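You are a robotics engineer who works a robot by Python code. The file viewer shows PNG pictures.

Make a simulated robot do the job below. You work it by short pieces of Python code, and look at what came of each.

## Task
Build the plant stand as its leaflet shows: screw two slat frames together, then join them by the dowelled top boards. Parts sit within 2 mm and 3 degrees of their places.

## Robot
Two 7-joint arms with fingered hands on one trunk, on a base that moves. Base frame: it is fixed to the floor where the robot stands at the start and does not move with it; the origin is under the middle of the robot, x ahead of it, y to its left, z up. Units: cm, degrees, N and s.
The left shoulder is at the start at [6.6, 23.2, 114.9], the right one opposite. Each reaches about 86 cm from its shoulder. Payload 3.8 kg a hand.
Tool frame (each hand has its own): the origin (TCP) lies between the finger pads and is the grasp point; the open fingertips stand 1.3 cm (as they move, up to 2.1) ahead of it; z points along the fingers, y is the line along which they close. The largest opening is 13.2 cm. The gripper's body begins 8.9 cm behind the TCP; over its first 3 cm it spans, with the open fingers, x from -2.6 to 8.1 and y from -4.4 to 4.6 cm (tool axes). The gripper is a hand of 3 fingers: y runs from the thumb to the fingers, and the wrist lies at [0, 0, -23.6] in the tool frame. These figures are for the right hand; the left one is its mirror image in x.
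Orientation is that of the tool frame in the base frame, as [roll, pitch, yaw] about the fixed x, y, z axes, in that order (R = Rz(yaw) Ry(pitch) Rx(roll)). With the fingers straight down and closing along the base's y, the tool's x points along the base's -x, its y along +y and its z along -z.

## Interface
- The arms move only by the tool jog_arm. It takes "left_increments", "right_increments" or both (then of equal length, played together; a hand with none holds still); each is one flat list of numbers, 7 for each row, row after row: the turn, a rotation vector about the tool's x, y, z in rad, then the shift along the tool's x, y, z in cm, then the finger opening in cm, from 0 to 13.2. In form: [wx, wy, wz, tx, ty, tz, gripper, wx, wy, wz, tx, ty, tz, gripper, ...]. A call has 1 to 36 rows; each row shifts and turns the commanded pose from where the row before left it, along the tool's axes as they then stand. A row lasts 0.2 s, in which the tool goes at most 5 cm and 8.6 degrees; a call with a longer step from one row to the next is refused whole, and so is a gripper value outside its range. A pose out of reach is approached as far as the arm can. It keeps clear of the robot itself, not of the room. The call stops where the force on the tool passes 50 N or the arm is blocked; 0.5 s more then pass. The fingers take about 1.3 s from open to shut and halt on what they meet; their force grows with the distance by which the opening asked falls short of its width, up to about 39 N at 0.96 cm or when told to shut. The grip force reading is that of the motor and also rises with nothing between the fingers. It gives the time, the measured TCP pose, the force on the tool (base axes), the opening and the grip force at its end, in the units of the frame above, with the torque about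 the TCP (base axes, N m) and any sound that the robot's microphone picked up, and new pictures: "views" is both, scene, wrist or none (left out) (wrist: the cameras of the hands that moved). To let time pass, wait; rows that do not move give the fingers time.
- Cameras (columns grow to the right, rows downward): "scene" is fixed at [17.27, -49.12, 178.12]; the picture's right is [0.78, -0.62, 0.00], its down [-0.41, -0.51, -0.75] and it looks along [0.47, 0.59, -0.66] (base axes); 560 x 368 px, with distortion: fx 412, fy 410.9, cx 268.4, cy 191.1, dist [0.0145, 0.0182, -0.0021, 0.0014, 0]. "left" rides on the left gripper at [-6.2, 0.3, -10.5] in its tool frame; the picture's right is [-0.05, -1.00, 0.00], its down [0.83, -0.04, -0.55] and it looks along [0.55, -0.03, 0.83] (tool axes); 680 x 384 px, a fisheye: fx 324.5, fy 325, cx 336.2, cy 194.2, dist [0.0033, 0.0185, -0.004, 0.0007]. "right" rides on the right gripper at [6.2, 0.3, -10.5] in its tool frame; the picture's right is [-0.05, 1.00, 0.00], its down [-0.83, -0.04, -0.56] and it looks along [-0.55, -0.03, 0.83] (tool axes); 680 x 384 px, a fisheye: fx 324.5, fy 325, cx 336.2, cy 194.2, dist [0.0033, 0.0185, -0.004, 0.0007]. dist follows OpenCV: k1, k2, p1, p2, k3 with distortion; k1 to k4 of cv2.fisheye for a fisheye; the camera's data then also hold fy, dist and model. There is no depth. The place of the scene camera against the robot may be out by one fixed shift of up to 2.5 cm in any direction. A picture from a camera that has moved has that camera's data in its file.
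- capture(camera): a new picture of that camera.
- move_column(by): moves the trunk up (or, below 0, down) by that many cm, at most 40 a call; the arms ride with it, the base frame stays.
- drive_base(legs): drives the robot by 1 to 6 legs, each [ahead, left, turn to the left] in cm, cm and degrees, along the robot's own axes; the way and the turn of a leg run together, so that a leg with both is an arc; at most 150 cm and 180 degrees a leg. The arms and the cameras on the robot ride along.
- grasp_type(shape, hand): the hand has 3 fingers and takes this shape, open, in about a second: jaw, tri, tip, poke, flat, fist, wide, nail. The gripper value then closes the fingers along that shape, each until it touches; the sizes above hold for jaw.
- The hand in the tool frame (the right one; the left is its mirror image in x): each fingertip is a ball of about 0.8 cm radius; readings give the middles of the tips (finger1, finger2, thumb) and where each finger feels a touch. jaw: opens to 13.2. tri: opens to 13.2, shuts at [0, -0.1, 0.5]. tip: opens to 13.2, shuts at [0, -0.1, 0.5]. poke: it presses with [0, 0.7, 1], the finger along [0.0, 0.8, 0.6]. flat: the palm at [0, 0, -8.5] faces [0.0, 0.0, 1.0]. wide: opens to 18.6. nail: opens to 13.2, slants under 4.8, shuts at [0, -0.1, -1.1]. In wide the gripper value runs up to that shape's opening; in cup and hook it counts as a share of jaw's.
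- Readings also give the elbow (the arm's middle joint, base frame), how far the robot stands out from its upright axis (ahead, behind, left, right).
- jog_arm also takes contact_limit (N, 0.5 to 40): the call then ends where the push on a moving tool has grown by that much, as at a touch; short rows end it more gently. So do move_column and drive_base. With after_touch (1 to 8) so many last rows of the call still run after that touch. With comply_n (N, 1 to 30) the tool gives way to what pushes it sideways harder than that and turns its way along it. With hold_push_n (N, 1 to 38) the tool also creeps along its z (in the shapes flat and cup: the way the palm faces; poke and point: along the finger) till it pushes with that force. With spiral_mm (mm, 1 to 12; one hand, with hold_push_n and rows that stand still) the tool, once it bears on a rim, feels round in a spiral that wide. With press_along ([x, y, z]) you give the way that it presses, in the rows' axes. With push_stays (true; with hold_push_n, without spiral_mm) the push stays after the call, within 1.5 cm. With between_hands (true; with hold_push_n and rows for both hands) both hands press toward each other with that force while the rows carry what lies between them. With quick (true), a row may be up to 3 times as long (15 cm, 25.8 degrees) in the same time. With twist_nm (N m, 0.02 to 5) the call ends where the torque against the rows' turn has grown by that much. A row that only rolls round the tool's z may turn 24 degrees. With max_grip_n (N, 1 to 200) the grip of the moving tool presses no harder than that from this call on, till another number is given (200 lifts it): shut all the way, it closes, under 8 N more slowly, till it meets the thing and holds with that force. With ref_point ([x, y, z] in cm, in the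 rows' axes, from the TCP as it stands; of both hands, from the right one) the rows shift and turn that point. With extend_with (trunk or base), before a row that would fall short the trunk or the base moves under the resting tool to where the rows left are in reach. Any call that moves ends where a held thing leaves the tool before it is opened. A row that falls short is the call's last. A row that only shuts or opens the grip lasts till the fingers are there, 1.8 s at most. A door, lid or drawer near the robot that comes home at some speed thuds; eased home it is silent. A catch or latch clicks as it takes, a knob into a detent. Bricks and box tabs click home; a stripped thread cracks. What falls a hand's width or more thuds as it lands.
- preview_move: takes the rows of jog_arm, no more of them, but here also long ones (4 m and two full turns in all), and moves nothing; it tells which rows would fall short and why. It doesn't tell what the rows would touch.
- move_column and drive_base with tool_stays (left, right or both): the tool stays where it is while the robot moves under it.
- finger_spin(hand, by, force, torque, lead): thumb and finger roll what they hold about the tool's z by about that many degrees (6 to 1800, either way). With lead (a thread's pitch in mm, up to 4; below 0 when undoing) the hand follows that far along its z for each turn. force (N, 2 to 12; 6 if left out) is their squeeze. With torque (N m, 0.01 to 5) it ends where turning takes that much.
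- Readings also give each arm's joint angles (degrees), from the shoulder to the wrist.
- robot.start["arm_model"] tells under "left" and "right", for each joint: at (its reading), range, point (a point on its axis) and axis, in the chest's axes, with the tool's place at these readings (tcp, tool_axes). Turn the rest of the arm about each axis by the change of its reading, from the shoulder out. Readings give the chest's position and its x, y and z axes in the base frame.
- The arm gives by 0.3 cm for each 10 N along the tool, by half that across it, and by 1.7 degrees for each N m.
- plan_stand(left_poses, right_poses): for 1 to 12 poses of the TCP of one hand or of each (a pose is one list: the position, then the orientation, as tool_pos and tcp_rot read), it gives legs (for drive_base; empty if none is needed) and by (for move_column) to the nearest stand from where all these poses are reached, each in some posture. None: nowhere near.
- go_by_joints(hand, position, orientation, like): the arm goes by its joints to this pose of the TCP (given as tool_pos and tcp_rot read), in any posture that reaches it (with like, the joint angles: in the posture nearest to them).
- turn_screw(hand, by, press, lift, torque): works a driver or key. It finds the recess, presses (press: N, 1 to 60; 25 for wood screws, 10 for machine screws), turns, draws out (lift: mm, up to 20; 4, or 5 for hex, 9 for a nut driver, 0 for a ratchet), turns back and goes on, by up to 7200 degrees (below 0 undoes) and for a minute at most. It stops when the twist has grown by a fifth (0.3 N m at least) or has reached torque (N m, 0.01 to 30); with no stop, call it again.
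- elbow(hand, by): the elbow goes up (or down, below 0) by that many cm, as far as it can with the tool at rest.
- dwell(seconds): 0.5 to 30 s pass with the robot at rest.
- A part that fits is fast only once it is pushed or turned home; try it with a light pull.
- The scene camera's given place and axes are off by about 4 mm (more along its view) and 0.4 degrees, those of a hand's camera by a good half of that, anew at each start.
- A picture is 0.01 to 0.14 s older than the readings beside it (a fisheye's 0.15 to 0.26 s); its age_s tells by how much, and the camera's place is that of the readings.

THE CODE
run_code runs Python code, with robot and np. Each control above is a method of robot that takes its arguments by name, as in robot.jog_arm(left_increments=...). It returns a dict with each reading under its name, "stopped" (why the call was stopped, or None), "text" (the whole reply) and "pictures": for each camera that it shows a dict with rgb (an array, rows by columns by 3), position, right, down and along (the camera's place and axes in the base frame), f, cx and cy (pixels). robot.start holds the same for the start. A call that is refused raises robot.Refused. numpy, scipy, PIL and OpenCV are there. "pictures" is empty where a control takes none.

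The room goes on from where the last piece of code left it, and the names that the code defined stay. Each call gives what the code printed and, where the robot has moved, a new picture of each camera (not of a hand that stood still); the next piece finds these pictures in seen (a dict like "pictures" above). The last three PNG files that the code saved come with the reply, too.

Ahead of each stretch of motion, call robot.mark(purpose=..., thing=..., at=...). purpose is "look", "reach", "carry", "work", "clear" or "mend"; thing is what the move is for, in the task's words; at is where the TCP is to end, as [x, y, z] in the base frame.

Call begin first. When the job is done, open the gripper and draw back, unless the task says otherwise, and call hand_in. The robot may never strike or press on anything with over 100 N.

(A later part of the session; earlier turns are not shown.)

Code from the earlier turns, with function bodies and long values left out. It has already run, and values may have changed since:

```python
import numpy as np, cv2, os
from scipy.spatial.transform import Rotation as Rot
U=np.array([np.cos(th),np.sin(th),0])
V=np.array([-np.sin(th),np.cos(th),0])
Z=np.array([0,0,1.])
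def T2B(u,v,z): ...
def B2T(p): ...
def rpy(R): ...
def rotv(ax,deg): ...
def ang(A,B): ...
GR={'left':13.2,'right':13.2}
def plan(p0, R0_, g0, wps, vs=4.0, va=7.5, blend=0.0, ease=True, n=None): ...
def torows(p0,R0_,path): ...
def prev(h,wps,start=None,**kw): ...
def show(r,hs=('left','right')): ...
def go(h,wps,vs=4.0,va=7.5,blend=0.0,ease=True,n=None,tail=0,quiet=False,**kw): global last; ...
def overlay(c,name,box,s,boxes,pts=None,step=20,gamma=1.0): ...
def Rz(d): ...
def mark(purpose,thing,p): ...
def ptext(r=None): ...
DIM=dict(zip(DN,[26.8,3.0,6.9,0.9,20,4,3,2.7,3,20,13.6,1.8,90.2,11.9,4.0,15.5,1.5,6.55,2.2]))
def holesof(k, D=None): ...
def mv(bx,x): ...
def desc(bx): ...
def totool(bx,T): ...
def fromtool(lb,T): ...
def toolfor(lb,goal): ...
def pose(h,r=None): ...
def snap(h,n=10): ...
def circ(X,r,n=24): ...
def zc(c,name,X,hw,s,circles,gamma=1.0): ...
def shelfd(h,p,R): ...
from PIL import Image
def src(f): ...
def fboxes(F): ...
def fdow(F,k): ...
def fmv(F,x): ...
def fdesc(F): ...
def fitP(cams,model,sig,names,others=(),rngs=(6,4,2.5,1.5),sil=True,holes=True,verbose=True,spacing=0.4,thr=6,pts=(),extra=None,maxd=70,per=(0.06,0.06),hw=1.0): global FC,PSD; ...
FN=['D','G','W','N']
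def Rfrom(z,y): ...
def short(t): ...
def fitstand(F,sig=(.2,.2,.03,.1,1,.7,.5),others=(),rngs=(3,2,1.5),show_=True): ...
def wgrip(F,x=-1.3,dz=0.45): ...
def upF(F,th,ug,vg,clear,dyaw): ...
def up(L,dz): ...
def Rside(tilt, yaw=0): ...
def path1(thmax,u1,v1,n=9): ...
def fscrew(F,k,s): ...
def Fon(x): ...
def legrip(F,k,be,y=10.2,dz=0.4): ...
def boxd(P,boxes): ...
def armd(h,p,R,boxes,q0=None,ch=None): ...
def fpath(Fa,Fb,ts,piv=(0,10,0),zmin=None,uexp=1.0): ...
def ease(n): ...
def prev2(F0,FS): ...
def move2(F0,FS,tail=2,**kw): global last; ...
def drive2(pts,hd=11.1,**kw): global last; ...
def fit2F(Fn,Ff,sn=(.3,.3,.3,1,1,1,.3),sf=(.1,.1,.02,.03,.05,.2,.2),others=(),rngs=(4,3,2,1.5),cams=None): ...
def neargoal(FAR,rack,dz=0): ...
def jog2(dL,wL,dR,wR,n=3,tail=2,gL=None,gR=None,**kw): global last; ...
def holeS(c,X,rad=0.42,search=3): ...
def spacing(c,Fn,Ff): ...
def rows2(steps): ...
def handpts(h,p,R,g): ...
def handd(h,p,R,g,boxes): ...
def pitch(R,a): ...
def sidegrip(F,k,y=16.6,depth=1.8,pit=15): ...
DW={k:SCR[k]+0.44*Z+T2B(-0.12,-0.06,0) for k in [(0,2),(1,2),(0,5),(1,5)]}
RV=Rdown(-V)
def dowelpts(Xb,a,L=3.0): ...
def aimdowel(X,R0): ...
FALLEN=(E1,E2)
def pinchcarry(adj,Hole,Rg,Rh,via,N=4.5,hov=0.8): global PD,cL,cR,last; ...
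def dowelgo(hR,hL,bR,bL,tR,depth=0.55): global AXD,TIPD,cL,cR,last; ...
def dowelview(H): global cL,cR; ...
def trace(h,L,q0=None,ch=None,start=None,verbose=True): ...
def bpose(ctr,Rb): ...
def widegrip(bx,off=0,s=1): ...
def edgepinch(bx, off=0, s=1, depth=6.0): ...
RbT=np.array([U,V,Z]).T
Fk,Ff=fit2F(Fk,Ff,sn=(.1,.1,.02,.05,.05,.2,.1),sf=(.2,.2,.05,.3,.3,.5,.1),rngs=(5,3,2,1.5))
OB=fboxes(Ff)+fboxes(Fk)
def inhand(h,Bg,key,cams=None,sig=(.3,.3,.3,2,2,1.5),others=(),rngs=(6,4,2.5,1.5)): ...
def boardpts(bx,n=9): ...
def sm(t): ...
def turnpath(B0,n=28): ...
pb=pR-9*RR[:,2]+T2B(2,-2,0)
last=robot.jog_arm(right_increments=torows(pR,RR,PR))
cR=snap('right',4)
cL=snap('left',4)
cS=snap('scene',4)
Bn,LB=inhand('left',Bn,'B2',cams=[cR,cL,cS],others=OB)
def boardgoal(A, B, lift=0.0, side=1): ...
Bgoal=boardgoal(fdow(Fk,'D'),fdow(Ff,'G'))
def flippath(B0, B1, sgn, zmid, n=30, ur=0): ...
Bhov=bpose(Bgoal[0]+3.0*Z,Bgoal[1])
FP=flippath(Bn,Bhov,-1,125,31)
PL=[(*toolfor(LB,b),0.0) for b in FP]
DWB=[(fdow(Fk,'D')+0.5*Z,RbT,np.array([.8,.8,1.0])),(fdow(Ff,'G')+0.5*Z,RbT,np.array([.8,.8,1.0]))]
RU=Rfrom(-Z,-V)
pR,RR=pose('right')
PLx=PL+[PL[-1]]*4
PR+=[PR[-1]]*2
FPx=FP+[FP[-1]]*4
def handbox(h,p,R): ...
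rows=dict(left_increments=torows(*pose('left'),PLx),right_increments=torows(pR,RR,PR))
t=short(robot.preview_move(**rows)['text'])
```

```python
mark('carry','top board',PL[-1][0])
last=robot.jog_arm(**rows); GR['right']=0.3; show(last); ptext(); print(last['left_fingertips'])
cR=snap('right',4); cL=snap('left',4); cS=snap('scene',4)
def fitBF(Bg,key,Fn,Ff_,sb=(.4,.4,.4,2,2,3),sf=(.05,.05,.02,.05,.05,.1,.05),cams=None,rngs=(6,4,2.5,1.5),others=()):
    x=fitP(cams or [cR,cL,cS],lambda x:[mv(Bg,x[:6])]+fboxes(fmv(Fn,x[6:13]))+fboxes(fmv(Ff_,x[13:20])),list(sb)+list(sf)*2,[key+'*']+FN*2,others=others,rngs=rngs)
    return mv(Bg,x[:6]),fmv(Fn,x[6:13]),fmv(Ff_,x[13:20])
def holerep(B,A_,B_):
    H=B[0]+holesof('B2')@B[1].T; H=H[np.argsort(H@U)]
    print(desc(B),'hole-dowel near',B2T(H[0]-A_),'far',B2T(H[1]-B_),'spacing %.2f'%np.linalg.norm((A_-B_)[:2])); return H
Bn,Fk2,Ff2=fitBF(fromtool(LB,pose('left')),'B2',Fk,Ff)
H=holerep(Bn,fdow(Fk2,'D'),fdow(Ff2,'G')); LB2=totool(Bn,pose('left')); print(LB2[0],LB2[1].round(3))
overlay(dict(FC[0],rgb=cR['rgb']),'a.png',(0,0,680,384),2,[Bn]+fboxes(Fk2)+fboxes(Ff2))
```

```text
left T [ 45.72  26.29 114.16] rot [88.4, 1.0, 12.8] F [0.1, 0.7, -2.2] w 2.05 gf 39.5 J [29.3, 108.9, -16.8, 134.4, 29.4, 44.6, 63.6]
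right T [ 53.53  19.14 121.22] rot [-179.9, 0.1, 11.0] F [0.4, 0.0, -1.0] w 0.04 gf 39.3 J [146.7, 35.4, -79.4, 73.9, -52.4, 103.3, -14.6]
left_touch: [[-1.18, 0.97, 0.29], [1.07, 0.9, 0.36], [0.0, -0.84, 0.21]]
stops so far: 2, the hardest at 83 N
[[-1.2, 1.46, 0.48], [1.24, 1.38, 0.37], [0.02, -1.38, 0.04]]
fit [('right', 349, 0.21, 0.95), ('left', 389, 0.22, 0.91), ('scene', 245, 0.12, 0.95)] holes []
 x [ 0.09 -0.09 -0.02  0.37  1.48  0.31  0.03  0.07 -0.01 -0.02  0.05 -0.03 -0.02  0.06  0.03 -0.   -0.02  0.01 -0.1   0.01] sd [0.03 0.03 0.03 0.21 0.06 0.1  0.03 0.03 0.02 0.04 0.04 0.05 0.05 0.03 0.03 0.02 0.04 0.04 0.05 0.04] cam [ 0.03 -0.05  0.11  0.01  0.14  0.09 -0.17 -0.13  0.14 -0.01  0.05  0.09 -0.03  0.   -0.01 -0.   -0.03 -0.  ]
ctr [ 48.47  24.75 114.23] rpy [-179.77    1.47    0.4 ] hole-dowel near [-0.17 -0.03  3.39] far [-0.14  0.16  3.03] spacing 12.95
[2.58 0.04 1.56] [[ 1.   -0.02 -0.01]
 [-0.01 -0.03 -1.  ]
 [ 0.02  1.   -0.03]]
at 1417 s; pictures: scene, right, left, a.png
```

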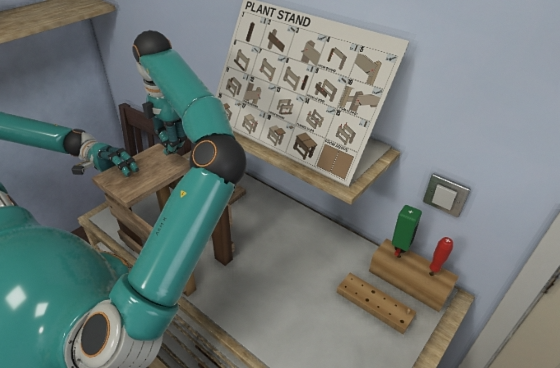

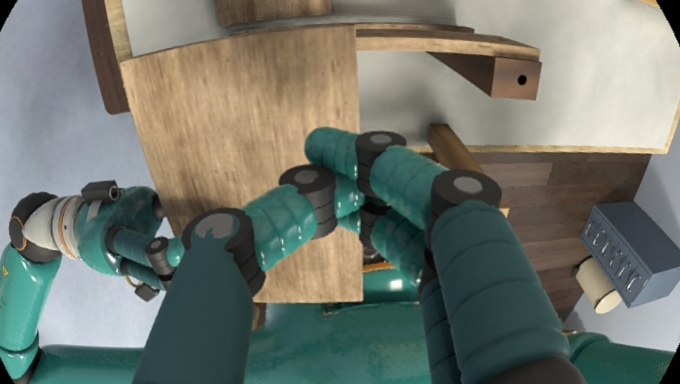

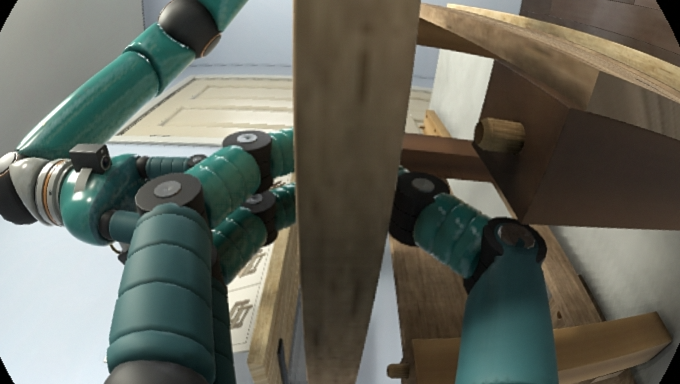

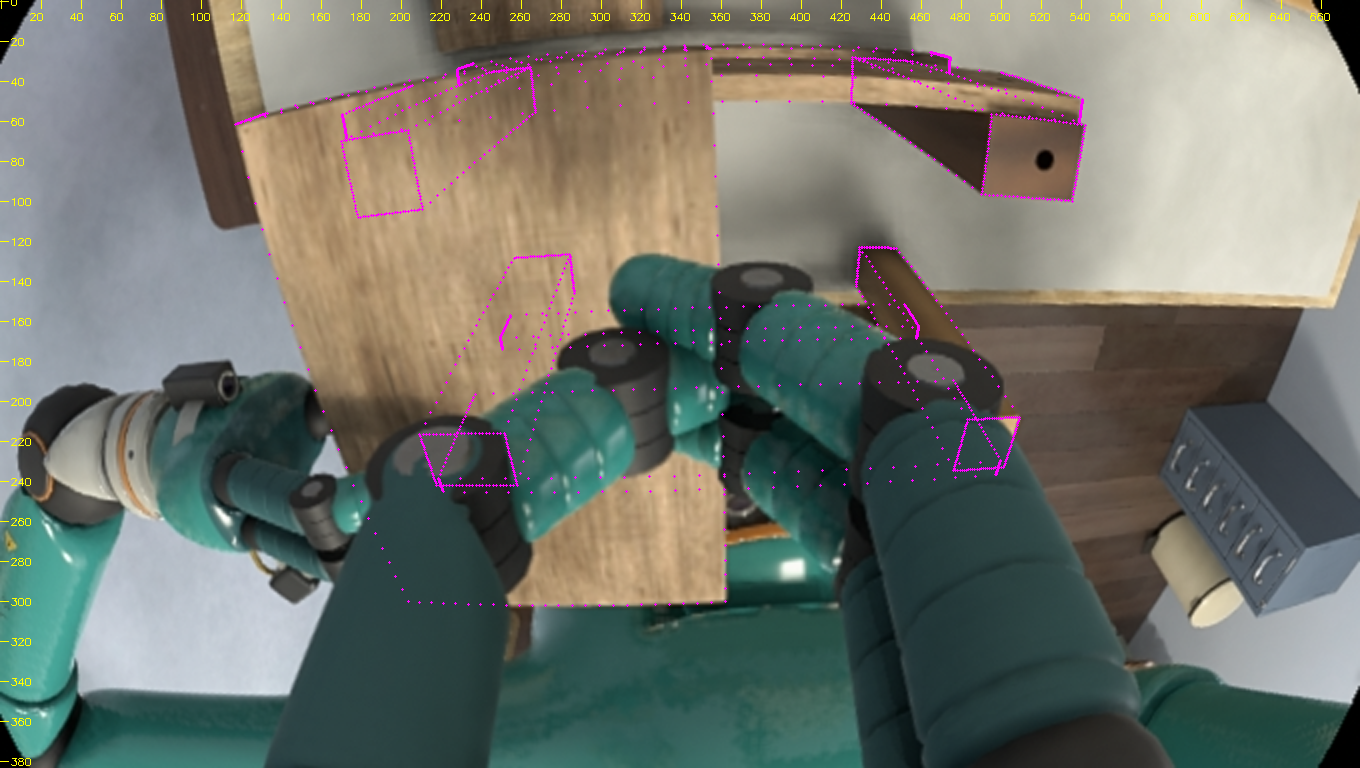

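```python
Fk,Ff=Fk2,Ff2; LB=LB2
def boardto(h,lift,side,A_,B_,n=5,tail=2,**kw):
    global last
    G=boardgoal(A_,B_,lift,side); p,R=pose(h); p1,R1=toolfor(LB,G)
    P=plan(p,R,GR[h],[(p1,R1,GR[h])],n=n); P+=[P[-1]]*tail
    last=robot.jog_arm(**{h+'_increments':torows(p,R,P)},**kw); show(last,(h,))
mark('carry','top board',toolfor(LB,Bgoal)[0])
boardto('left',1.35,1,fdow(Fk,'D'),fdow(Ff,'G'))
cR=snap('right',6); cL=snap('left',6); cS=snap('scene',6)
Bn,Fk2,Ff2=fitBF(fromtool(LB,pose('left')),'B2',Fk,Ff,sb=(.2,.2,.2,1,1,1))
H=holerep(Bn,fdow(Fk2,'D'),fdow(Ff2,'G')); LB=totool(Bn,pose('left'))
c=dict(FC[1],rgb=cL['rgb'])
for nm,X,Hh in (('a.png',fdow(Fk2,'D'),H[0]),('b.png',fdow(Ff2,'G'),H[1])):
    zc(c,nm,X+0.8*Z,50 if nm=='a.png' else 28,8 if nm=='a.png' else 14,[(circ(X,0.4),(255,0,0)),(circ(X+1.0*Z,0.29),(255,255,0)),(circ(Hh,0.41),(0,255,255))],gamma=0.7)
```

```text
left T [ 45.84  26.11 112.25] rot [88.2, -0.6, 11.8] F [0.1, 0.1, -1.9] w 2.01 gf 39.0 J [31.2, 102.6, -19.5, 133.5, 21.1, 43.1, 66.4]
fit [('right', 341, 0.21, 0.9), ('left', 236, 0.21, 0.9), ('scene', 207, 0.16, 0.91)] holes []
 x [-0.07  0.07  0.01 -0.29  0.1  -0.24  0.    0.02 -0.01  0.01  0.   -0.02 -0.01  0.03  0.01 -0.01 -0.02  0.02  0.02  0.  ] sd [0.03 0.03 0.04 0.34 0.07 0.09 0.03 0.03 0.02 0.04 0.04 0.05 0.05 0.03 0.03 0.02 0.04 0.04 0.06 0.04] cam [-0.   -0.06  0.02  0.    0.08  0.08 -0.16 -0.05  0.11  0.01  0.03  0.08 -0.03  0.   -0.01 -0.   -0.03 -0.  ]
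ctr [ 48.47  24.63 112.38] rpy [179.89  -0.03  -0.83] hole-dowel near [-0.06 -0.04  1.34] far [-0.05 -0.11  1.33] spacing 12.98
at 1423 s; pictures: scene, left, a.png, b.png
```

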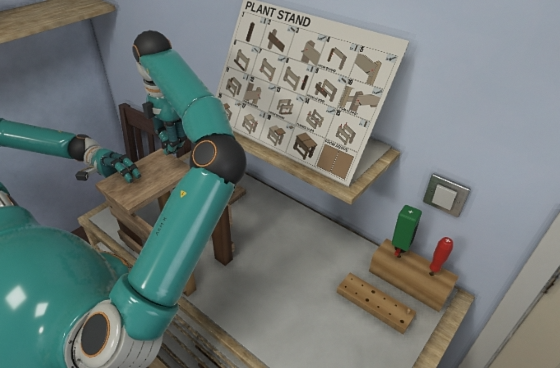

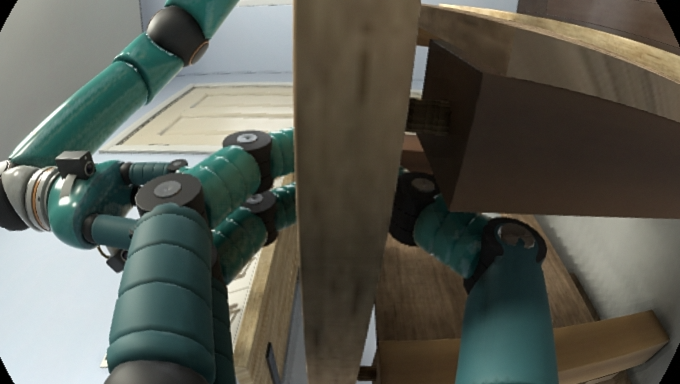

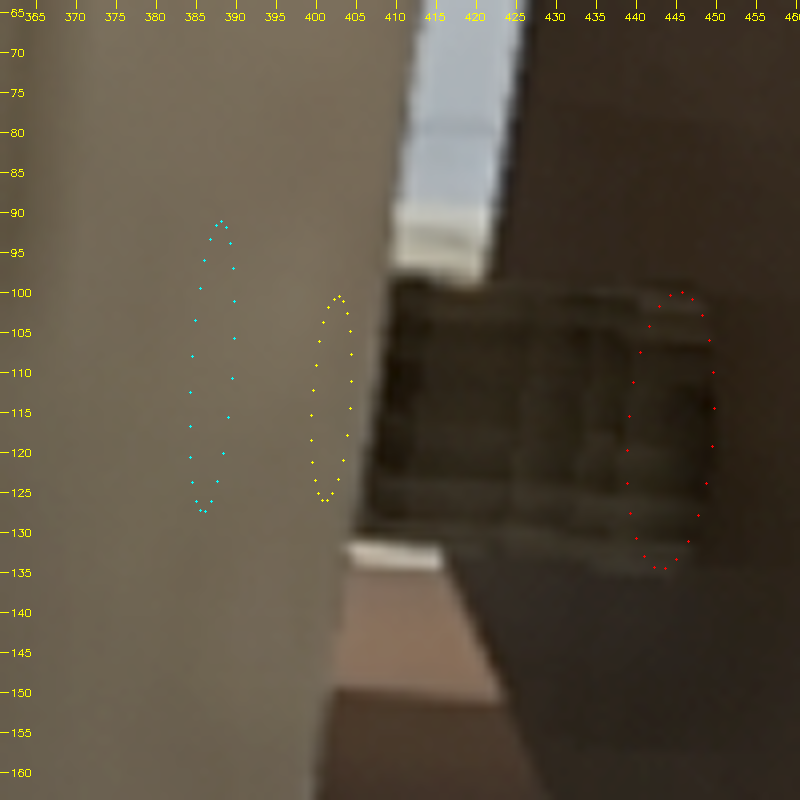

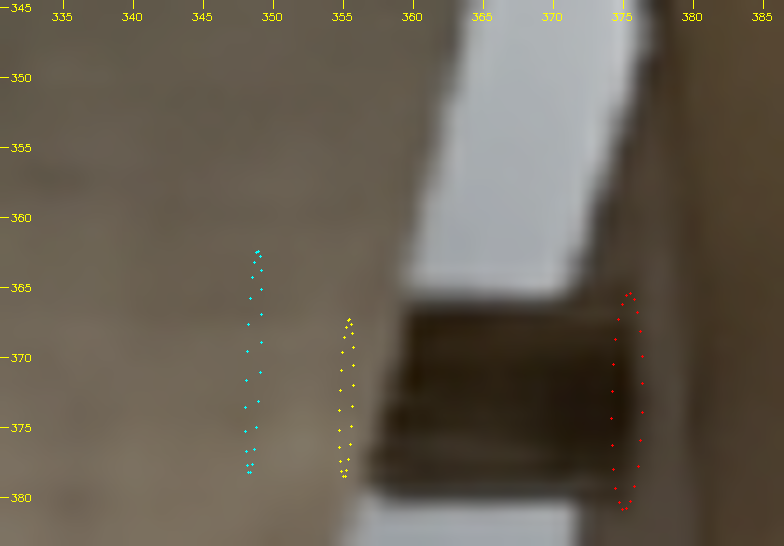

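```python
Fk,Ff=Fk2,Ff2
A_,B_=fdow(Fk,'D'),fdow(Ff,'G'); p,R=pose('left')
P=[(*toolfor(LB,boardgoal(A_,B_,l,1)),0.0) for l in (1.25,1.15,1.05,0.95,0.85,0.73,0.6,0.5,0.5,0.5)]
F0=np.array(last['left_force'])
last=robot.jog_arm(left_increments=torows(p,R,P),contact_limit=5); show(last,('left',)); print(last['left_wrist_torque'],last.get('left_mean force'))
cR=snap('right',6); cL=snap('left',6); cS=snap('scene',6)
Bn,Fk2,Ff2=fitBF(fromtool(LB,pose('left')),'B2',Fk,Ff,sb=(.2,.2,.2,1.5,1.5,1),sf=(.05,.05,.02,.05,.2,.1,.05))
H=holerep(Bn,fdow(Fk2,'D'),fdow(Ff2,'G')); print(fdesc(Fk2)); print(fdesc(Ff2))
```

```text
STOPPED stopped in row 9 (left hand): the force on the tool changed by as much as was asked; the commanded pose now lies on the row's line, as far along as the tool got
left T [ 45.81  26.21 111.77] rot [88.3, -0.5, 11.5] F [0.3, 0.5, -1.3] w 1.98 gf 38.9 J [31.3, 101.7, -20.4, 133.1, 19.8, 43.4, 66.7]
[0.02, 0.02, -0.01] None
fit [('right', 329, 0.2, 0.95), ('left', 198, 0.25, 0.86), ('scene', 186, 0.14, 0.91)] holes []
 x [ 0.02  0.06 -0.07  0.54 -0.29  0.39 -0.   -0.02 -0.01  0.02  0.05 -0.07  0.   -0.    0.02 -0.    0.    0.22 -0.04 -0.01] sd [0.03 0.03 0.03 0.27 0.08 0.09 0.03 0.03 0.02 0.04 0.1  0.05 0.05 0.03 0.03 0.02 0.04 0.06 0.06 0.04] cam [-0.01 -0.07  0.    0.01  0.09  0.05 -0.11 -0.01  0.08 -0.01  0.    0.07 -0.02  0.   -0.01 -0.   -0.02 -0.  ]
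ctr [ 48.49  24.75 111.77] rpy [-179.53   -0.17   -0.7 ] hole-dowel near [-0.07  0.1   0.77] far [-0.12  0.02  0.79] spacing 13.03
feet [41.95 17.65 90.21]  fx [-0.014, -1.0, 0.002] fy [0.001, 0.002, 1.0] fz [-1.0, 0.014, 0.0] rack 0.30
feet [54.94 17.44 90.21]  fx [0.013, 1.0, -0.001] fy [0.003, 0.001, 1.0] fz [1.0, -0.013, -0.003] rack 0.17
at 1430 s; pictures: scene, left
```

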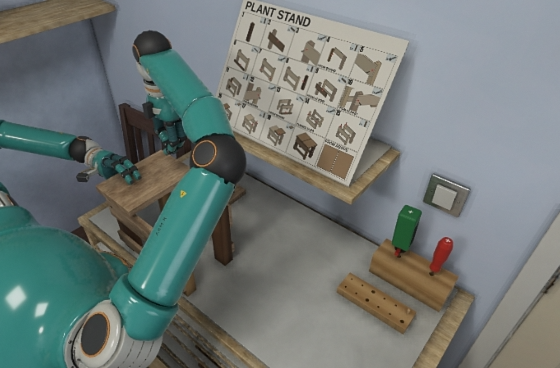

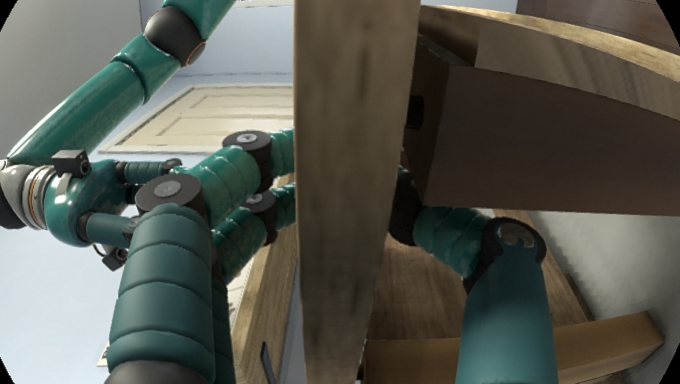

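```python
Fk,Ff=Fk2,Ff2; LB=totool(Bn,pose('left'))
pp=T2B(52.3,29.55,113.93)
pL,RL=pose('left'); PLh,rL=handpts('left',pL,RL,1.9)
from scipy.spatial.distance import cdist
def hh(pR,RR,gR,pL,RL,gL):
    A,ra=handpts('right',pR,RR,gR); B,rb=handpts('left',pL,RL,gL); return round(float((cdist(A,B)-ra[:,None]-rb[None]).min()),2)
W=[(T2B(53.2,28.5,118),RU,0.6),(pp+0.5*Z,RU,0.6)]
print([hh(p,R,0.6,pL,RL,1.9) for p,R,g in plan(*pose('right'),0.6,W)],hh(pp,RU,0.6,pL,RL,4.0),short(prev('right',W+[(pp-1*Z,RU,0.6)])))
mark('work','top board',pp)
go('right',W,vs=3,blend=0.6)
go('right',[(pp-0.5*Z,RU,0.6)],vs=0.2,ease=False,contact_limit=3); ptext(); print(last['right_fingertips'],last['left_force'])
```

```text
[8.32, 6.52, 4.38, 2.72, 2.18] 2.12 ok
right T [ 52.29  29.48 114.44] rot [180.0, 0.1, 11.0] F [-0.4, -0.7, -0.1] w 0.04 gf 0.2 J [144.8, 18.6, -80.6, 65.0, -55.8, 96.5, -10.5]
  err [-0.04 -0.04 -0.  ] 0.12 t 1434.9
right T [ 52.36  29.5  113.35] rot [-179.9, 0.2, 11.0] F [0.8, -1.0, 0.5] w 0.04 gf 0.0 J [143.9, 18.7, -80.9, 66.3, -56.3, 95.3, -9.9]
  err [ 0.02 -0.02 -0.07] 0.21 t 1436.7
left_touch: [[-1.21, 0.87, 0.37], [1.09, 0.86, 0.42], [-0.07, -0.85, 0.13]]
stops so far: 2, the hardest at 83 N
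[[1.21, -0.43, -0.02], [-1.19, -0.38, -0.01], [0.05, 0.62, -0.41]] [-0.1, -0.7, -0.2]
at 1437 s; pictures: scene, right
```

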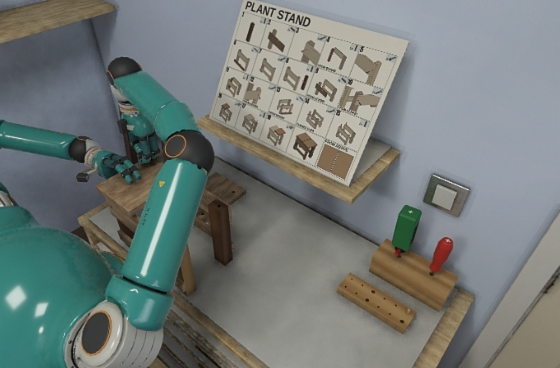

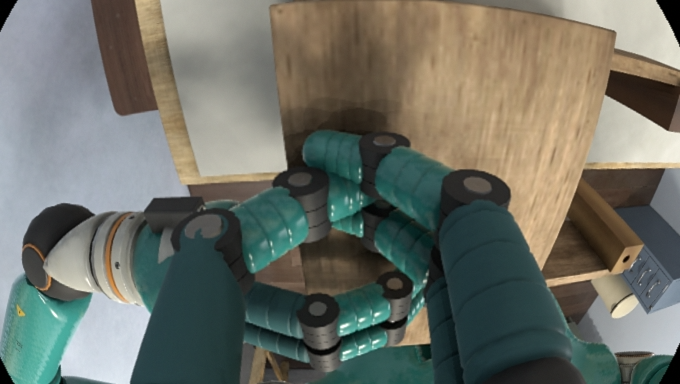

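```python
last=robot.jog_arm(**rows2([((0,0,-0.02),(0,0,-0.2))]*2+[((0,0,-0.08),(0,0,-0.2))]*4+[((0,0,0),(0,0,0))]*2),contact_limit=24); show(last); ptext(); print(last['right_fingertips'],last['left_wrist_torque'])
def bstate(key='B2'):
    global cR,cL,cS,Bn,Fk2,Ff2
    cR=snap('right',4); cL=snap('left',4); cS=snap('scene',4)
    Bn,Fk2,Ff2=fitBF(Bn,key,Fk,Ff,sb=(.15,.15,.4,2,2,.5),sf=(.05,.05,.02,.05,.2,.1,.05))
    sd='DG' if B2T(Bn[0])[1]>B2T(Fk[0])[1] else 'GD'
    H=holerep(Bn,fdow(Fk2,sd[0]),fdow(Ff2,sd[1])); print(fdesc(Fk2)); print(fdesc(Ff2))
Bn=mv(Bn,np.array([0,0,-.3,0,0,0])); bstate()
```

```text
left T [ 45.79  26.24 111.35] rot [88.3, -0.4, 11.5] F [1.7, 3.2, 2.3] w 1.97 gf 39.3 J [31.1, 101.2, -20.8, 133.0, 19.4, 43.4, 66.5]
right T [ 52.32  29.49 112.81] rot [-179.5, 0.1, 11.1] F [1.5, -3.7, 15.3] w 0.04 gf 0.0 J [143.3, 19.1, -80.9, 67.5, -56.7, 94.4, -9.4]
left_touch: [[-1.22, 0.92, 0.33], [1.05, 0.91, 0.39], [0.0, -0.9, 0.13]]
stops so far: 2, the hardest at 83 N
[[1.18, -0.49, -0.07], [-1.16, -0.39, -0.14], [0.05, 0.64, -0.49]] [0.0, 0.11, 0.04]
fit [('right', 183, 0.12, 0.93), ('left', 180, 0.24, 0.87), ('scene', 264, 0.16, 0.95)] holes []
 x [ 0.14  0.03  0.04 -1.13  0.69  0.29 -0.02 -0.04 -0.01  0.    0.14  0.03  0.01 -0.03  0.01 -0.01 -0.01 -0.   -0.02  0.01] sd [0.03 0.03 0.02 0.2  0.09 0.09 0.03 0.03 0.02 0.05 0.1  0.05 0.05 0.03 0.03 0.02 0.04 0.08 0.07 0.04] cam [-0.04 -0.05  0.03  0.   -0.02  0.02 -0.15  0.01  0.11 -0.03 -0.04  0.05 -0.03 -0.01 -0.    0.01 -0.02  0.  ]
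ctr [ 48.63  24.78 111.51] rpy [179.33   0.51  -0.42] hole-dowel near [0.01 0.13 0.5 ] far [0.01 0.04 0.37] spacing 12.98
feet [41.93 17.61 90.2 ]  fx [-0.014, -1.0, 0.002] fy [0.003, 0.002, 1.0] fz [-1.0, 0.014, 0.003] rack 0.31
feet [54.91 17.45 90.2 ]  fx [0.013, 1.0, -0.001] fy [0.003, 0.001, 1.0] fz [1.0, -0.013, -0.003] rack 0.18
at 1443 s; pictures: scene, right
```

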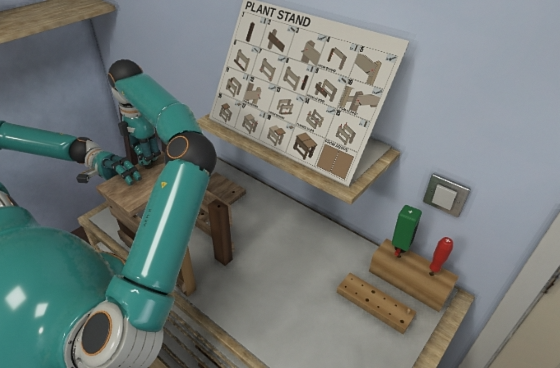

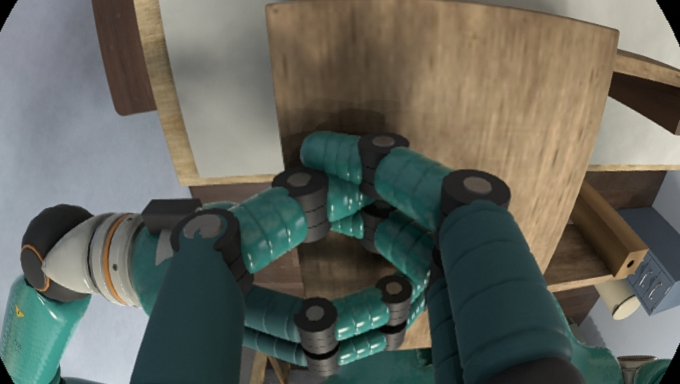

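```python
pL,RL=pose('left')
pb=T2B(46.2,37.5,110.2)
mark('clear','top board',pb)
PL=[(pL,RL,1.4),(pL,RL,2.2),(pL,RL,3.0),(pL,RL,3.6)]+plan(pL,RL,3.6,[(pL+8*V,RL,3.6),(pb,RL,3.0)],vs=3,blend=0.5); PL+=[PL[-1]]*2
print([hh(*pose('right'),0.0,*q) for q in PL])
rows=torows(pL,RL,PL); t=short(robot.preview_move(left_increments=rows)['text']); print(t)
if t=='ok':
    last=robot.jog_arm(left_increments=rows); GR['left']=3.0; show(last); ptext(); bstate()
```

```text
[2.16, 2.14, 2.11, 2.11, 2.18, 2.37, 3.3, 3.92, 4.75, 5.37, 5.37, 5.37]
ok
left T [ 46.27  37.43 110.1 ] rot [88.4, -0.6, 11.8] F [0.0, 0.3, 0.2] w 3.01 gf 0.1 J [20.0, 121.4, -30.6, 119.2, 31.8, 75.0, 48.0]
right T [ 52.32  29.52 112.81] rot [-179.4, 0.1, 11.1] F [0.2, -2.6, 13.6] w 0.04 gf 0.0 J [143.3, 19.1, -80.9, 67.5, -56.7, 94.4, -9.4]
stops so far: 2, the hardest at 83 N
fit [('right', 198, 0.14, 0.96), ('left', 577, 0.21, 0.95), ('scene', 255, 0.14, 0.93)] holes []
 x [ 0.02 -0.05 -0.01  0.35 -0.16  0.33  0.03 -0.03 -0.01  0.04 -0.02  0.17  0.01 -0.01  0.01  0.01 -0.04 -0.03 -0.06 -0.01] sd [0.03 0.03 0.02 0.07 0.06 0.07 0.03 0.03 0.02 0.04 0.06 0.05 0.05 0.03 0.03 0.02 0.04 0.07 0.05 0.05] cam [ 0.   -0.05  0.05  0.02 -0.01  0.02 -0.1  -0.    0.03  0.02  0.03 -0.05 -0.02 -0.   -0.01  0.   -0.02 -0.  ]
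ctr [ 48.65  24.73 111.5 ] rpy [179.68   0.35  -0.09] hole-dowel near [0.04 0.04 0.5 ] far [-0.01  0.04  0.4 ] spacing 13.03
feet [41.98 17.63 90.19]  fx [-0.011, -1.0, 0.001] fy [0.0, 0.001, 1.0] fz [-1.0, 0.011, 0.0] rack 0.31
feet [54.93 17.45 90.22]  fx [0.014, 1.0, -0.001] fy [0.003, 0.001, 1.0] fz [1.0, -0.014, -0.003] rack 0.16
at 1453 s; pictures: scene, left
```

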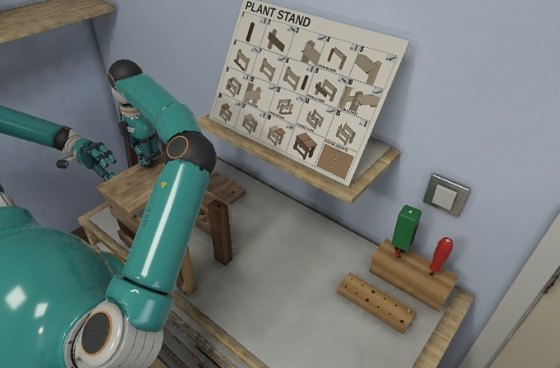

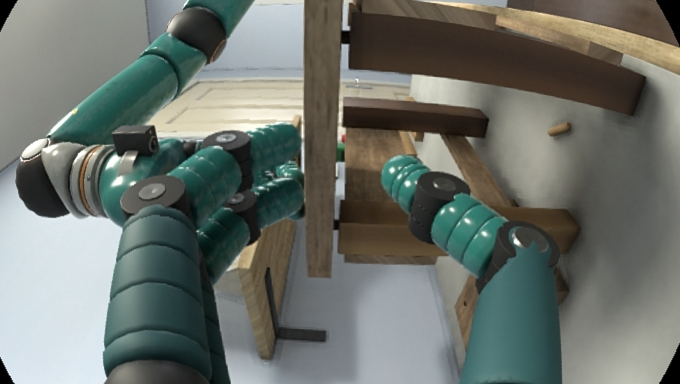

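```python
def relift(h,dzs,g=None):
    # unload a press: rows relative to the commanded pose
    R=pose(h)[1]; g=GR[h] if g is None else g
    return [float(a) for dz in dzs for a in [0,0,0,*(R.T@(dz*Z)),g]]
def pressat(h,X,Rt,ztouch,travel,F,comp=(0,-0.15),off=(0,-0.4),lift=1.0,unload=0.0,hop=1.0):
    global last
    # X: dowel; the fingertips lie off from the TCP
    p,R=pose(h); pc=p-unload*Z
    q=T2B(*(B2T(X)[:2]+np.array(off)),ztouch)
    P=plan(pc,R,GR[h],[(np.r_[p[:2],max(p[2],ztouch)+hop],Rt,GR[h]),(q+hop*Z,Rt,GR[h]),(q+0.3*Z,Rt,GR[h])],vs=3,blend=0.3)
    last=robot.jog_arm(**{h+'_increments':torows(pc,R,P)})
    p,R=pose(h); n=int(np.ceil((travel+0.3)/0.22))
    P=[(q+0.3*Z+(T2B(*comp,0)*max(0,(t-.15)/.85)-(travel+0.3)*Z*t),Rt,GR[h]) for t in np.linspace(0,1,n+1)[1:]]
    last=robot.jog_arm(**{h+'_increments':torows(p,R,P+[P[-1]]*2)},contact_limit=F); show(last,(h,)); print(last[h+'_fingertips'],last.get(h+'_mean force'),last.get('sound')); ptext()
def gapview(c,A_,B_):
    ims=[]
    for X in (A_,B_):
        zc(c,'t.png',X+0.3*Z,30,8,[(circ(X,0.4),(255,0,0))],gamma=0.7); im=np.array(Image.open('t.png')); o=np.zeros((480,480,3),np.uint8); o[:im.shape[0],:im.shape[1]]=im; ims.append(o)
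    Image.fromarray(np.hstack(ims)).save('a.png')
A_,B_=fdow(Fk2,'D'),fdow(Ff2,'G')
mark('work','top board',A_+2.5*Z)
pressat('right',A_,RU,113.2,1.85,33,unload=0.6)
Bn=mv(Bn,np.array([0,0,-.25,0,-1.5,0])); bstate(); gapview(dict(FC[1],rgb=cL['rgb']),A_,B_)
```

```text
right T [ 41.9   28.92 112.55] rot [-178.8, -0.2, 10.6] F [-2.8, -3.5, 25.8] w 0.04 gf 0.0 J [146.7, 23.4, -76.4, 89.2, -53.5, 87.7, 8.9]
[[1.19, -0.64, -0.31], [-1.22, -0.48, -0.36], [0.05, 0.64, -0.49]] [-2.82, -3.48, 26.31] None
stops so far: 2, the hardest at 83 N
fit [('right', 103, 0.14, 0.98), ('left', 496, 0.23, 0.92), ('scene', 242, 0.17, 0.97)] holes []
 x [-0.18  0.06  0.06  0.16  0.1   0.03  0.02 -0.01 -0.   -0.02 -0.4   0.08  0.01 -0.01  0.02 -0.   -0.04 -0.31 -0.04 -0.01] sd [0.03 0.04 0.02 0.15 0.08 0.13 0.03 0.03 0.02 0.04 0.06 0.06 0.05 0.03 0.03 0.02 0.04 0.08 0.06 0.05] cam [-0.03 -0.1   0.08  0.03 -0.04 -0.04 -0.14 -0.05  0.09  0.03  0.05 -0.07 -0.02 -0.01 -0.01  0.   -0.01  0.  ]
ctr [ 48.47  24.79 111.31] rpy [179.84  -1.05  -0.06] hole-dowel near [0.01 0.07 0.17] far [-0.07  0.09  0.39] spacing 13.06
feet [41.97 17.64 90.2 ]  fx [-0.013, -1.0, 0.002] fy [-0.006, 0.002, 1.0] fz [-1.0, 0.013, -0.006] rack 0.31
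feet [54.93 17.46 90.21]  fx [0.013, 1.0, -0.001] fy [-0.002, 0.001, 1.0] fz [1.0, -0.013, 0.002] rack 0.16
at 1459 s; pictures: scene, right, t.png, a.png
```

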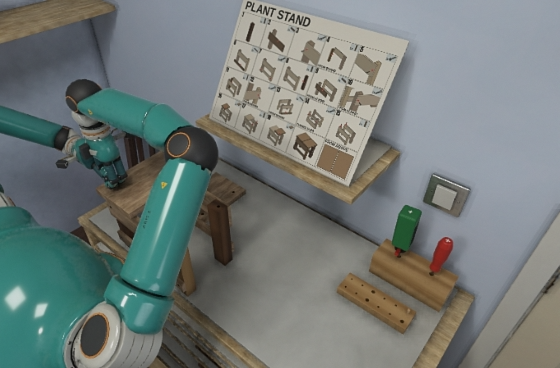

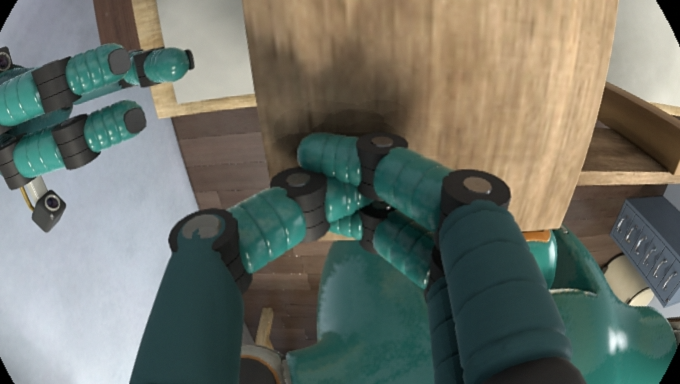

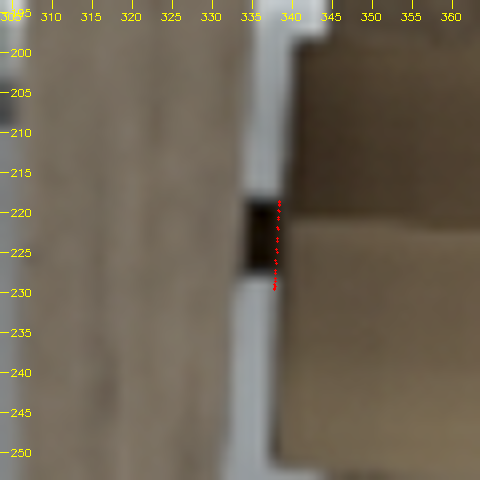

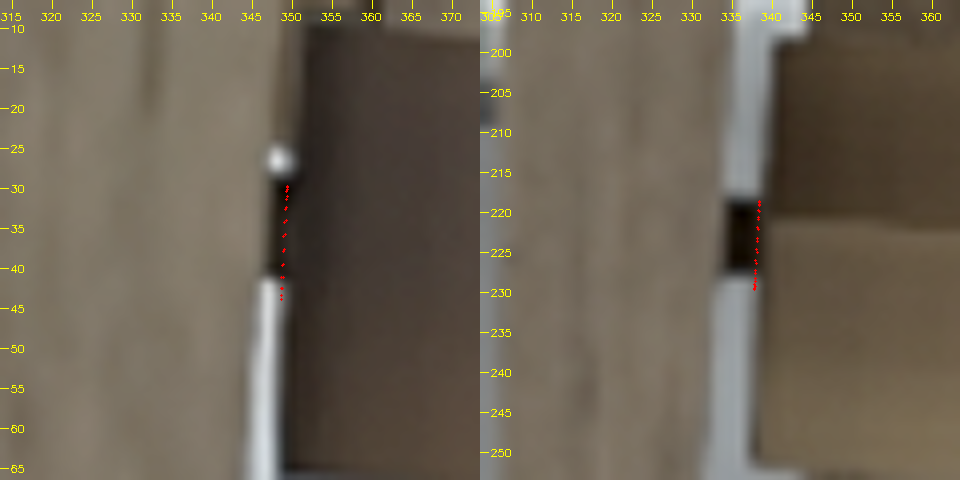

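```python
CMD={'right':(T2B(*(B2T(A_)[:2]+np.array([0,-0.55])),113.2-1.85),RU)}
def pressat(h,X,Rt,ztouch,travel,F,comp=(0,-0.15),off=(0,-0.4),hop=1.0,via=()):
    global last
    p,R=pose(h); pc,Rc=CMD.get(h) or (p,R)
    q=T2B(*(B2T(X)[:2]+np.array(off)),ztouch)
    P=plan(pc,Rc,GR[h],[(np.r_[p[:2],max(p[2],ztouch)+hop],Rc,GR[h]),*via,(q+hop*Z,Rt,GR[h]),(q+0.3*Z,Rt,GR[h])],vs=3,blend=0.3)
    last=robot.jog_arm(**{h+'_increments':torows(pc,Rc,P)})
    p,R=pose(h); n=int(np.ceil((travel+0.3)/0.25))
    P=[(q+0.3*Z+(T2B(*comp,0)*max(0,(t-.15)/.85)-(travel+0.3)*Z*t),Rt,GR[h]) for t in np.linspace(0,1,n+1)[1:]]
    last=robot.jog_arm(**{h+'_increments':torows(p,R,P+[P[-1]]*2)},**({'contact_limit':F} if F else {})); show(last,(h,)); print(last[h+'_fingertips'],last.get(h+'_mean force')); ptext()
    CMD[h]=None if last['stopped'] else P[-1][:2]
def gapview(c,A_,B_):
    ims=[]
    for X in (A_,B_):
        zc(c,'a.png',X+0.3*Z,30,8,[(circ(X,0.4),(255,0,0))],gamma=0.7); im=np.array(Image.open('a.png')); o=np.zeros((480,480,3),np.uint8); o[:im.shape[0],:im.shape[1]]=im; ims.append(o)
    Image.fromarray(np.hstack(ims)).save('a.png')
mark('work','top board',B_+2.5*Z)
pressat('right',B_,RU,113.1,2.5,39,comp=(0,-0.35),off=(0,-0.5))
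Bn=mv(Bn,np.array([0,0,-.2,0,1.5,0])); bstate(); gapview(dict(FC[1],rgb=cL['rgb']),A_,B_)
```

```text
right T [ 55.38  28.66 112.35] rot [-178.7, -0.1, 10.8] F [6.5, 3.1, 33.0] w 0.04 gf 0.1 J [140.3, 19.2, -80.6, 63.8, -59.7, 95.1, -13.4]
[[1.12, -0.6, -0.22], [-1.17, -0.51, -0.34], [0.05, 0.64, -0.49]] [6.44, 2.69, 32.94]
right_touch: [-, [-1.25, -0.52, 0.14], -]
stops so far: 2, the hardest at 83 N
fit [('right', 388, 0.19, 0.95), ('left', 524, 0.21, 0.95), ('scene', 227, 0.17, 0.97)] holes []
 x [ 0.15 -0.09  0.    0.44  0.04 -0.25  0.03 -0.01 -0.01  0.02  0.02  0.21 -0.   -0.03  0.01  0.01 -0.    0.04 -0.06 -0.02] sd [0.03 0.03 0.02 0.07 0.07 0.07 0.03 0.03 0.02 0.04 0.06 0.06 0.05 0.03 0.03 0.02 0.04 0.05 0.04 0.05] cam [ 0.01 -0.1   0.12  0.04  0.05  0.04 -0.15 -0.01  0.05  0.05  0.   -0.   -0.02 -0.   -0.01  0.   -0.02 -0.  ]
ctr [ 48.62  24.71 111.11] rpy [-179.72    0.5    -0.31] hole-dowel near [0.02 0.03 0.18] far [-0.02  0.    0.04] spacing 13.03
feet [41.98 17.64 90.2 ]  fx [-0.011, -1.0, 0.002] fy [0.001, 0.002, 1.0] fz [-1.0, 0.011, 0.001] rack 0.30
feet [54.91 17.46 90.22]  fx [0.014, 1.0, -0.001] fy [0.004, 0.001, 1.0] fz [1.0, -0.014, -0.004] rack 0.15
at 1467 s; pictures: scene, right, a.png
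```

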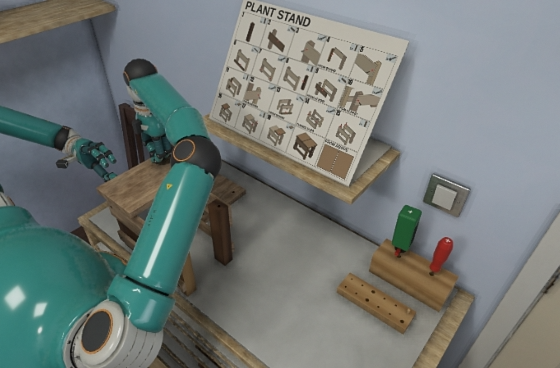

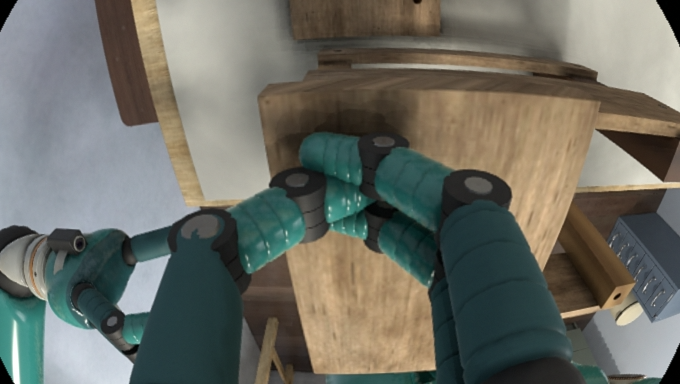

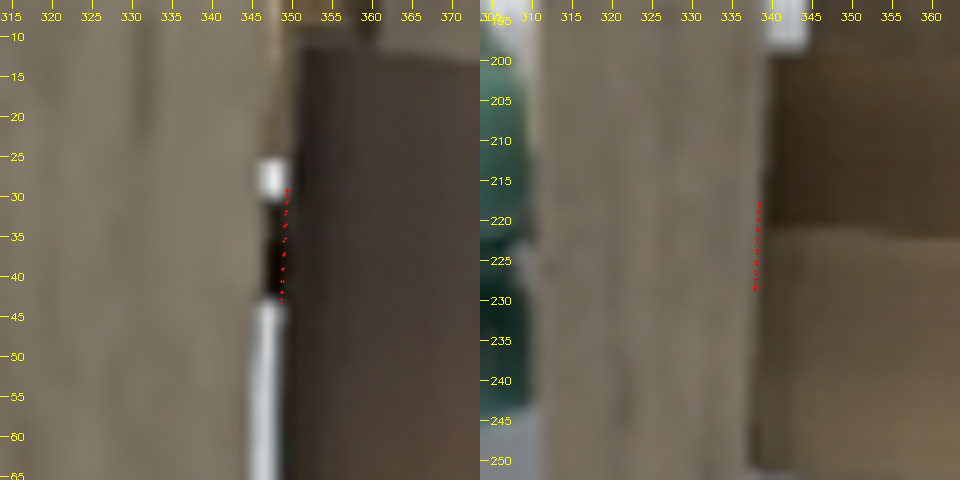

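```python
mark('work','top board',A_+2.5*Z)
pressat('right',A_,RU,112.85,2.3,39,comp=(-0.05,-0.35),off=(0,-0.5))
Bn=mv(Bn,np.array([0,0,-.07,0,-.5,0])); bstate(); gapview(dict(FC[1],rgb=cL['rgb']),A_,B_)
```

```text
STOPPED stopped in row 10 (right hand): the force on the tool changed by as much as was asked; the commanded pose now lies on the row's line, as far along as the tool got
right T [ 42.03  28.66 113.36] rot [-179.0, 0.4, 10.9] F [-1.6, 4.0, 14.3] w 0.27 gf 0.0 J [147.3, 23.5, -75.9, 87.5, -52.2, 89.4, 7.6]
[[1.18, 0.93, 0.47], [-1.11, 1.09, 0.63], [-0.01, -1.13, 0.37]] None
right_touch: [-, [-0.9, 0.99, 1.58], -]
stops so far: 2, the hardest at 83 N
stopped in row 10 (right hand): the force on the tool changed by as much as was asked; the commanded pose now lies on the row's line, as far along as the tool got
fit [('right', 117, 0.1, 0.97), ('left', 479, 0.2, 0.94), ('scene', 250, 0.17, 0.96)] holes []
 x [-0.01 -0.09 -0.03  0.26 -0.18 -0.04  0.03 -0.05 -0.02  0.03 -0.11  0.18  0.01 -0.01 -0.    0.02  0.   -0.24 -0.16 -0.02] sd [0.03 0.04 0.02 0.08 0.08 0.13 0.03 0.03 0.02 0.05 0.06 0.06 0.05 0.03 0.03 0.02 0.04 0.08 0.06 0.05] cam [-0.07 -0.03  0.1   0.01 -0.    0.   -0.07  0.04  0.08 -0.02  0.04 -0.08 -0.03 -0.   -0.01  0.   -0.02 -0.  ]
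ctr [ 48.61  24.62 111.01] rpy [-179.46   -0.18   -0.35] hole-dowel near [ 0.06 -0.01  0.03] far [ 0.03 -0.06  0.03] spacing 13.02
feet [41.98 17.6  90.19]  fx [-0.011, -1.0, 0.001] fy [-0.001, 0.001, 1.0] fz [-1.0, 0.011, -0.001] rack 0.31
feet [54.93 17.44 90.23]  fx [0.015, 1.0, -0.001] fy [-0.001, 0.001, 1.0] fz [1.0, -0.015, 0.001] rack 0.15
at 1471 s; pictures: scene, right, a.png
```

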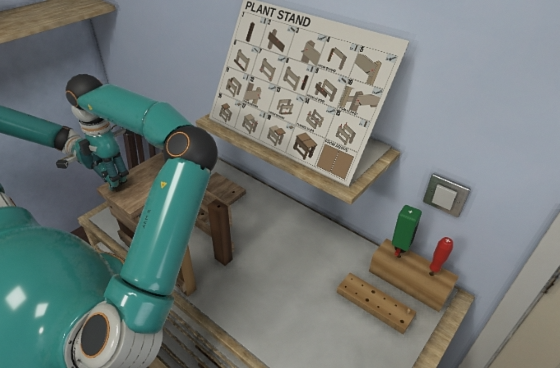

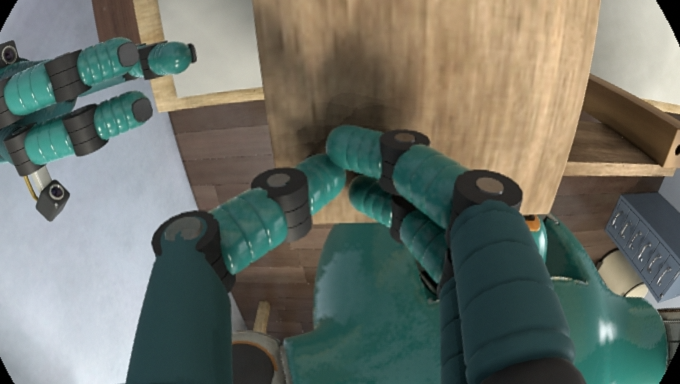

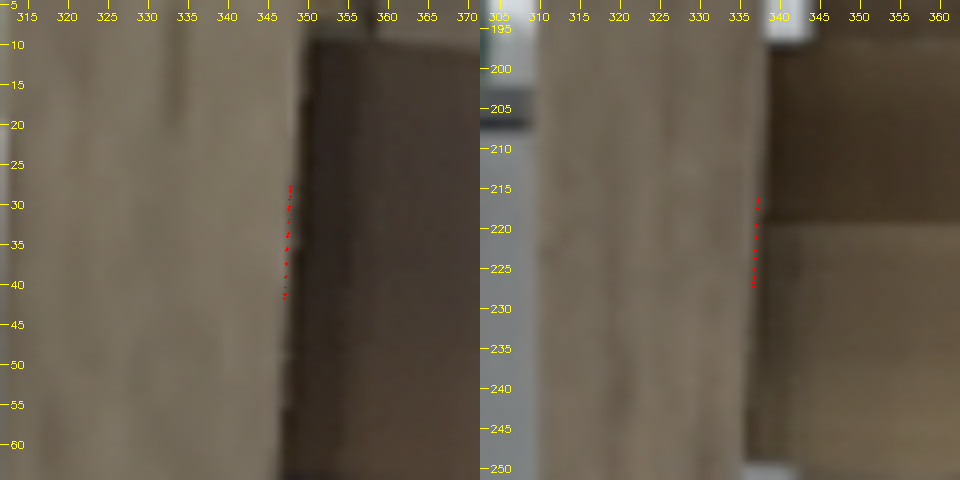

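```python
Fk,Ff=Fk2,Ff2; B2=Bn
pR,RR=pose('right'); pL,RL=pose('left')
pe,Re=edgepinch(B2,0,1,3.2); print(B2T(pe),rpy(Re))
PR=plan(pR-0.5*Z,RR,0.6,[(pR+4*Z,RR,0.6),(T2B(48,12,121),Rz(-45)@RU,1.5),(T2B(54,-14,120),RV,2.5)],blend=0.8,n=16)
PL=[(pL,RL,3.0)]*6+plan(pL,RL,3.0,[(pe+7*V,Re,3.4),(pe,Re,3.2)],blend=0.4,n=8)+[(pe,Re,2.4),(pe,Re,0.0)]
print([hh(*a,*b) for a,b in zip(PR,PL)],[handd('left',*b,fboxes(Fk)+fboxes(Ff)) for b in PL])
rows=dict(left_increments=torows(pL,RL,PL),right_increments=torows(pR-0.5*Z,RR,PR))
t=short(robot.preview_move(**rows)['text']); print(t)
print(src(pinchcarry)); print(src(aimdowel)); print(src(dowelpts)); print(DW,FALLEN)
```

```text
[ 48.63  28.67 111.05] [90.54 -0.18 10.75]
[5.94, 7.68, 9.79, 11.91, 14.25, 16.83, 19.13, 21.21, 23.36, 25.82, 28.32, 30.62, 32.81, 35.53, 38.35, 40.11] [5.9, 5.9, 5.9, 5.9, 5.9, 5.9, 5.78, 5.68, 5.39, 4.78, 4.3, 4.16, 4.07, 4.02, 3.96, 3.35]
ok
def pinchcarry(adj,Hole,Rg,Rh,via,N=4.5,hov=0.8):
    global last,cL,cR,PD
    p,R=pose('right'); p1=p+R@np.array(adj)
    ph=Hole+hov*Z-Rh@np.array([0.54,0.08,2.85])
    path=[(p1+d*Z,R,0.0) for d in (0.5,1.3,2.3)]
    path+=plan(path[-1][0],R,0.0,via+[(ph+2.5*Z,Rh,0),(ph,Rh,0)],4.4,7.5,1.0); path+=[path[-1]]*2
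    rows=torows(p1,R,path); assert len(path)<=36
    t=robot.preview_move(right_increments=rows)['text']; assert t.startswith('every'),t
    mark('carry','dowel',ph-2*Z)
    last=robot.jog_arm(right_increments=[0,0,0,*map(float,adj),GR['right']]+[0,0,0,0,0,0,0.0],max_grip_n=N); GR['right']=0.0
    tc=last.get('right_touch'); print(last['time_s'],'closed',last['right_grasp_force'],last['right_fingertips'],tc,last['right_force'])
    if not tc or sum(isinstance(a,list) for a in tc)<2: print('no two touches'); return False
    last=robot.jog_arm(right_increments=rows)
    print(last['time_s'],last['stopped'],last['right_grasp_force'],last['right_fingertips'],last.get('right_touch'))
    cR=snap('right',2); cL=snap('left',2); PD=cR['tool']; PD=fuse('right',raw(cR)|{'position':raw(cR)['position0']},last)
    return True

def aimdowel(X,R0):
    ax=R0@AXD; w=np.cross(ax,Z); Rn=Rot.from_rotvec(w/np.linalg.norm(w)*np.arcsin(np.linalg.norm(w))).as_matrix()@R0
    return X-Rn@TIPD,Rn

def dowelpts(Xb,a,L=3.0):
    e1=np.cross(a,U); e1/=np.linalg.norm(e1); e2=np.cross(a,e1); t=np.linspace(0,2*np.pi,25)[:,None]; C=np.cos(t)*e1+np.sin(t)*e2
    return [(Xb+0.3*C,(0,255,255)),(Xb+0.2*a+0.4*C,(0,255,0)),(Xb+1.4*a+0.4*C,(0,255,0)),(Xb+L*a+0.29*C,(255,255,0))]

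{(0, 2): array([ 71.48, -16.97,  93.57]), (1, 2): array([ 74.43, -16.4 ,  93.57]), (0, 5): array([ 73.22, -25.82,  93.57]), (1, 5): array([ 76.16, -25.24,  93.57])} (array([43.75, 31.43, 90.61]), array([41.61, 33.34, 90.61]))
at 1471 s; pictures: scene
```

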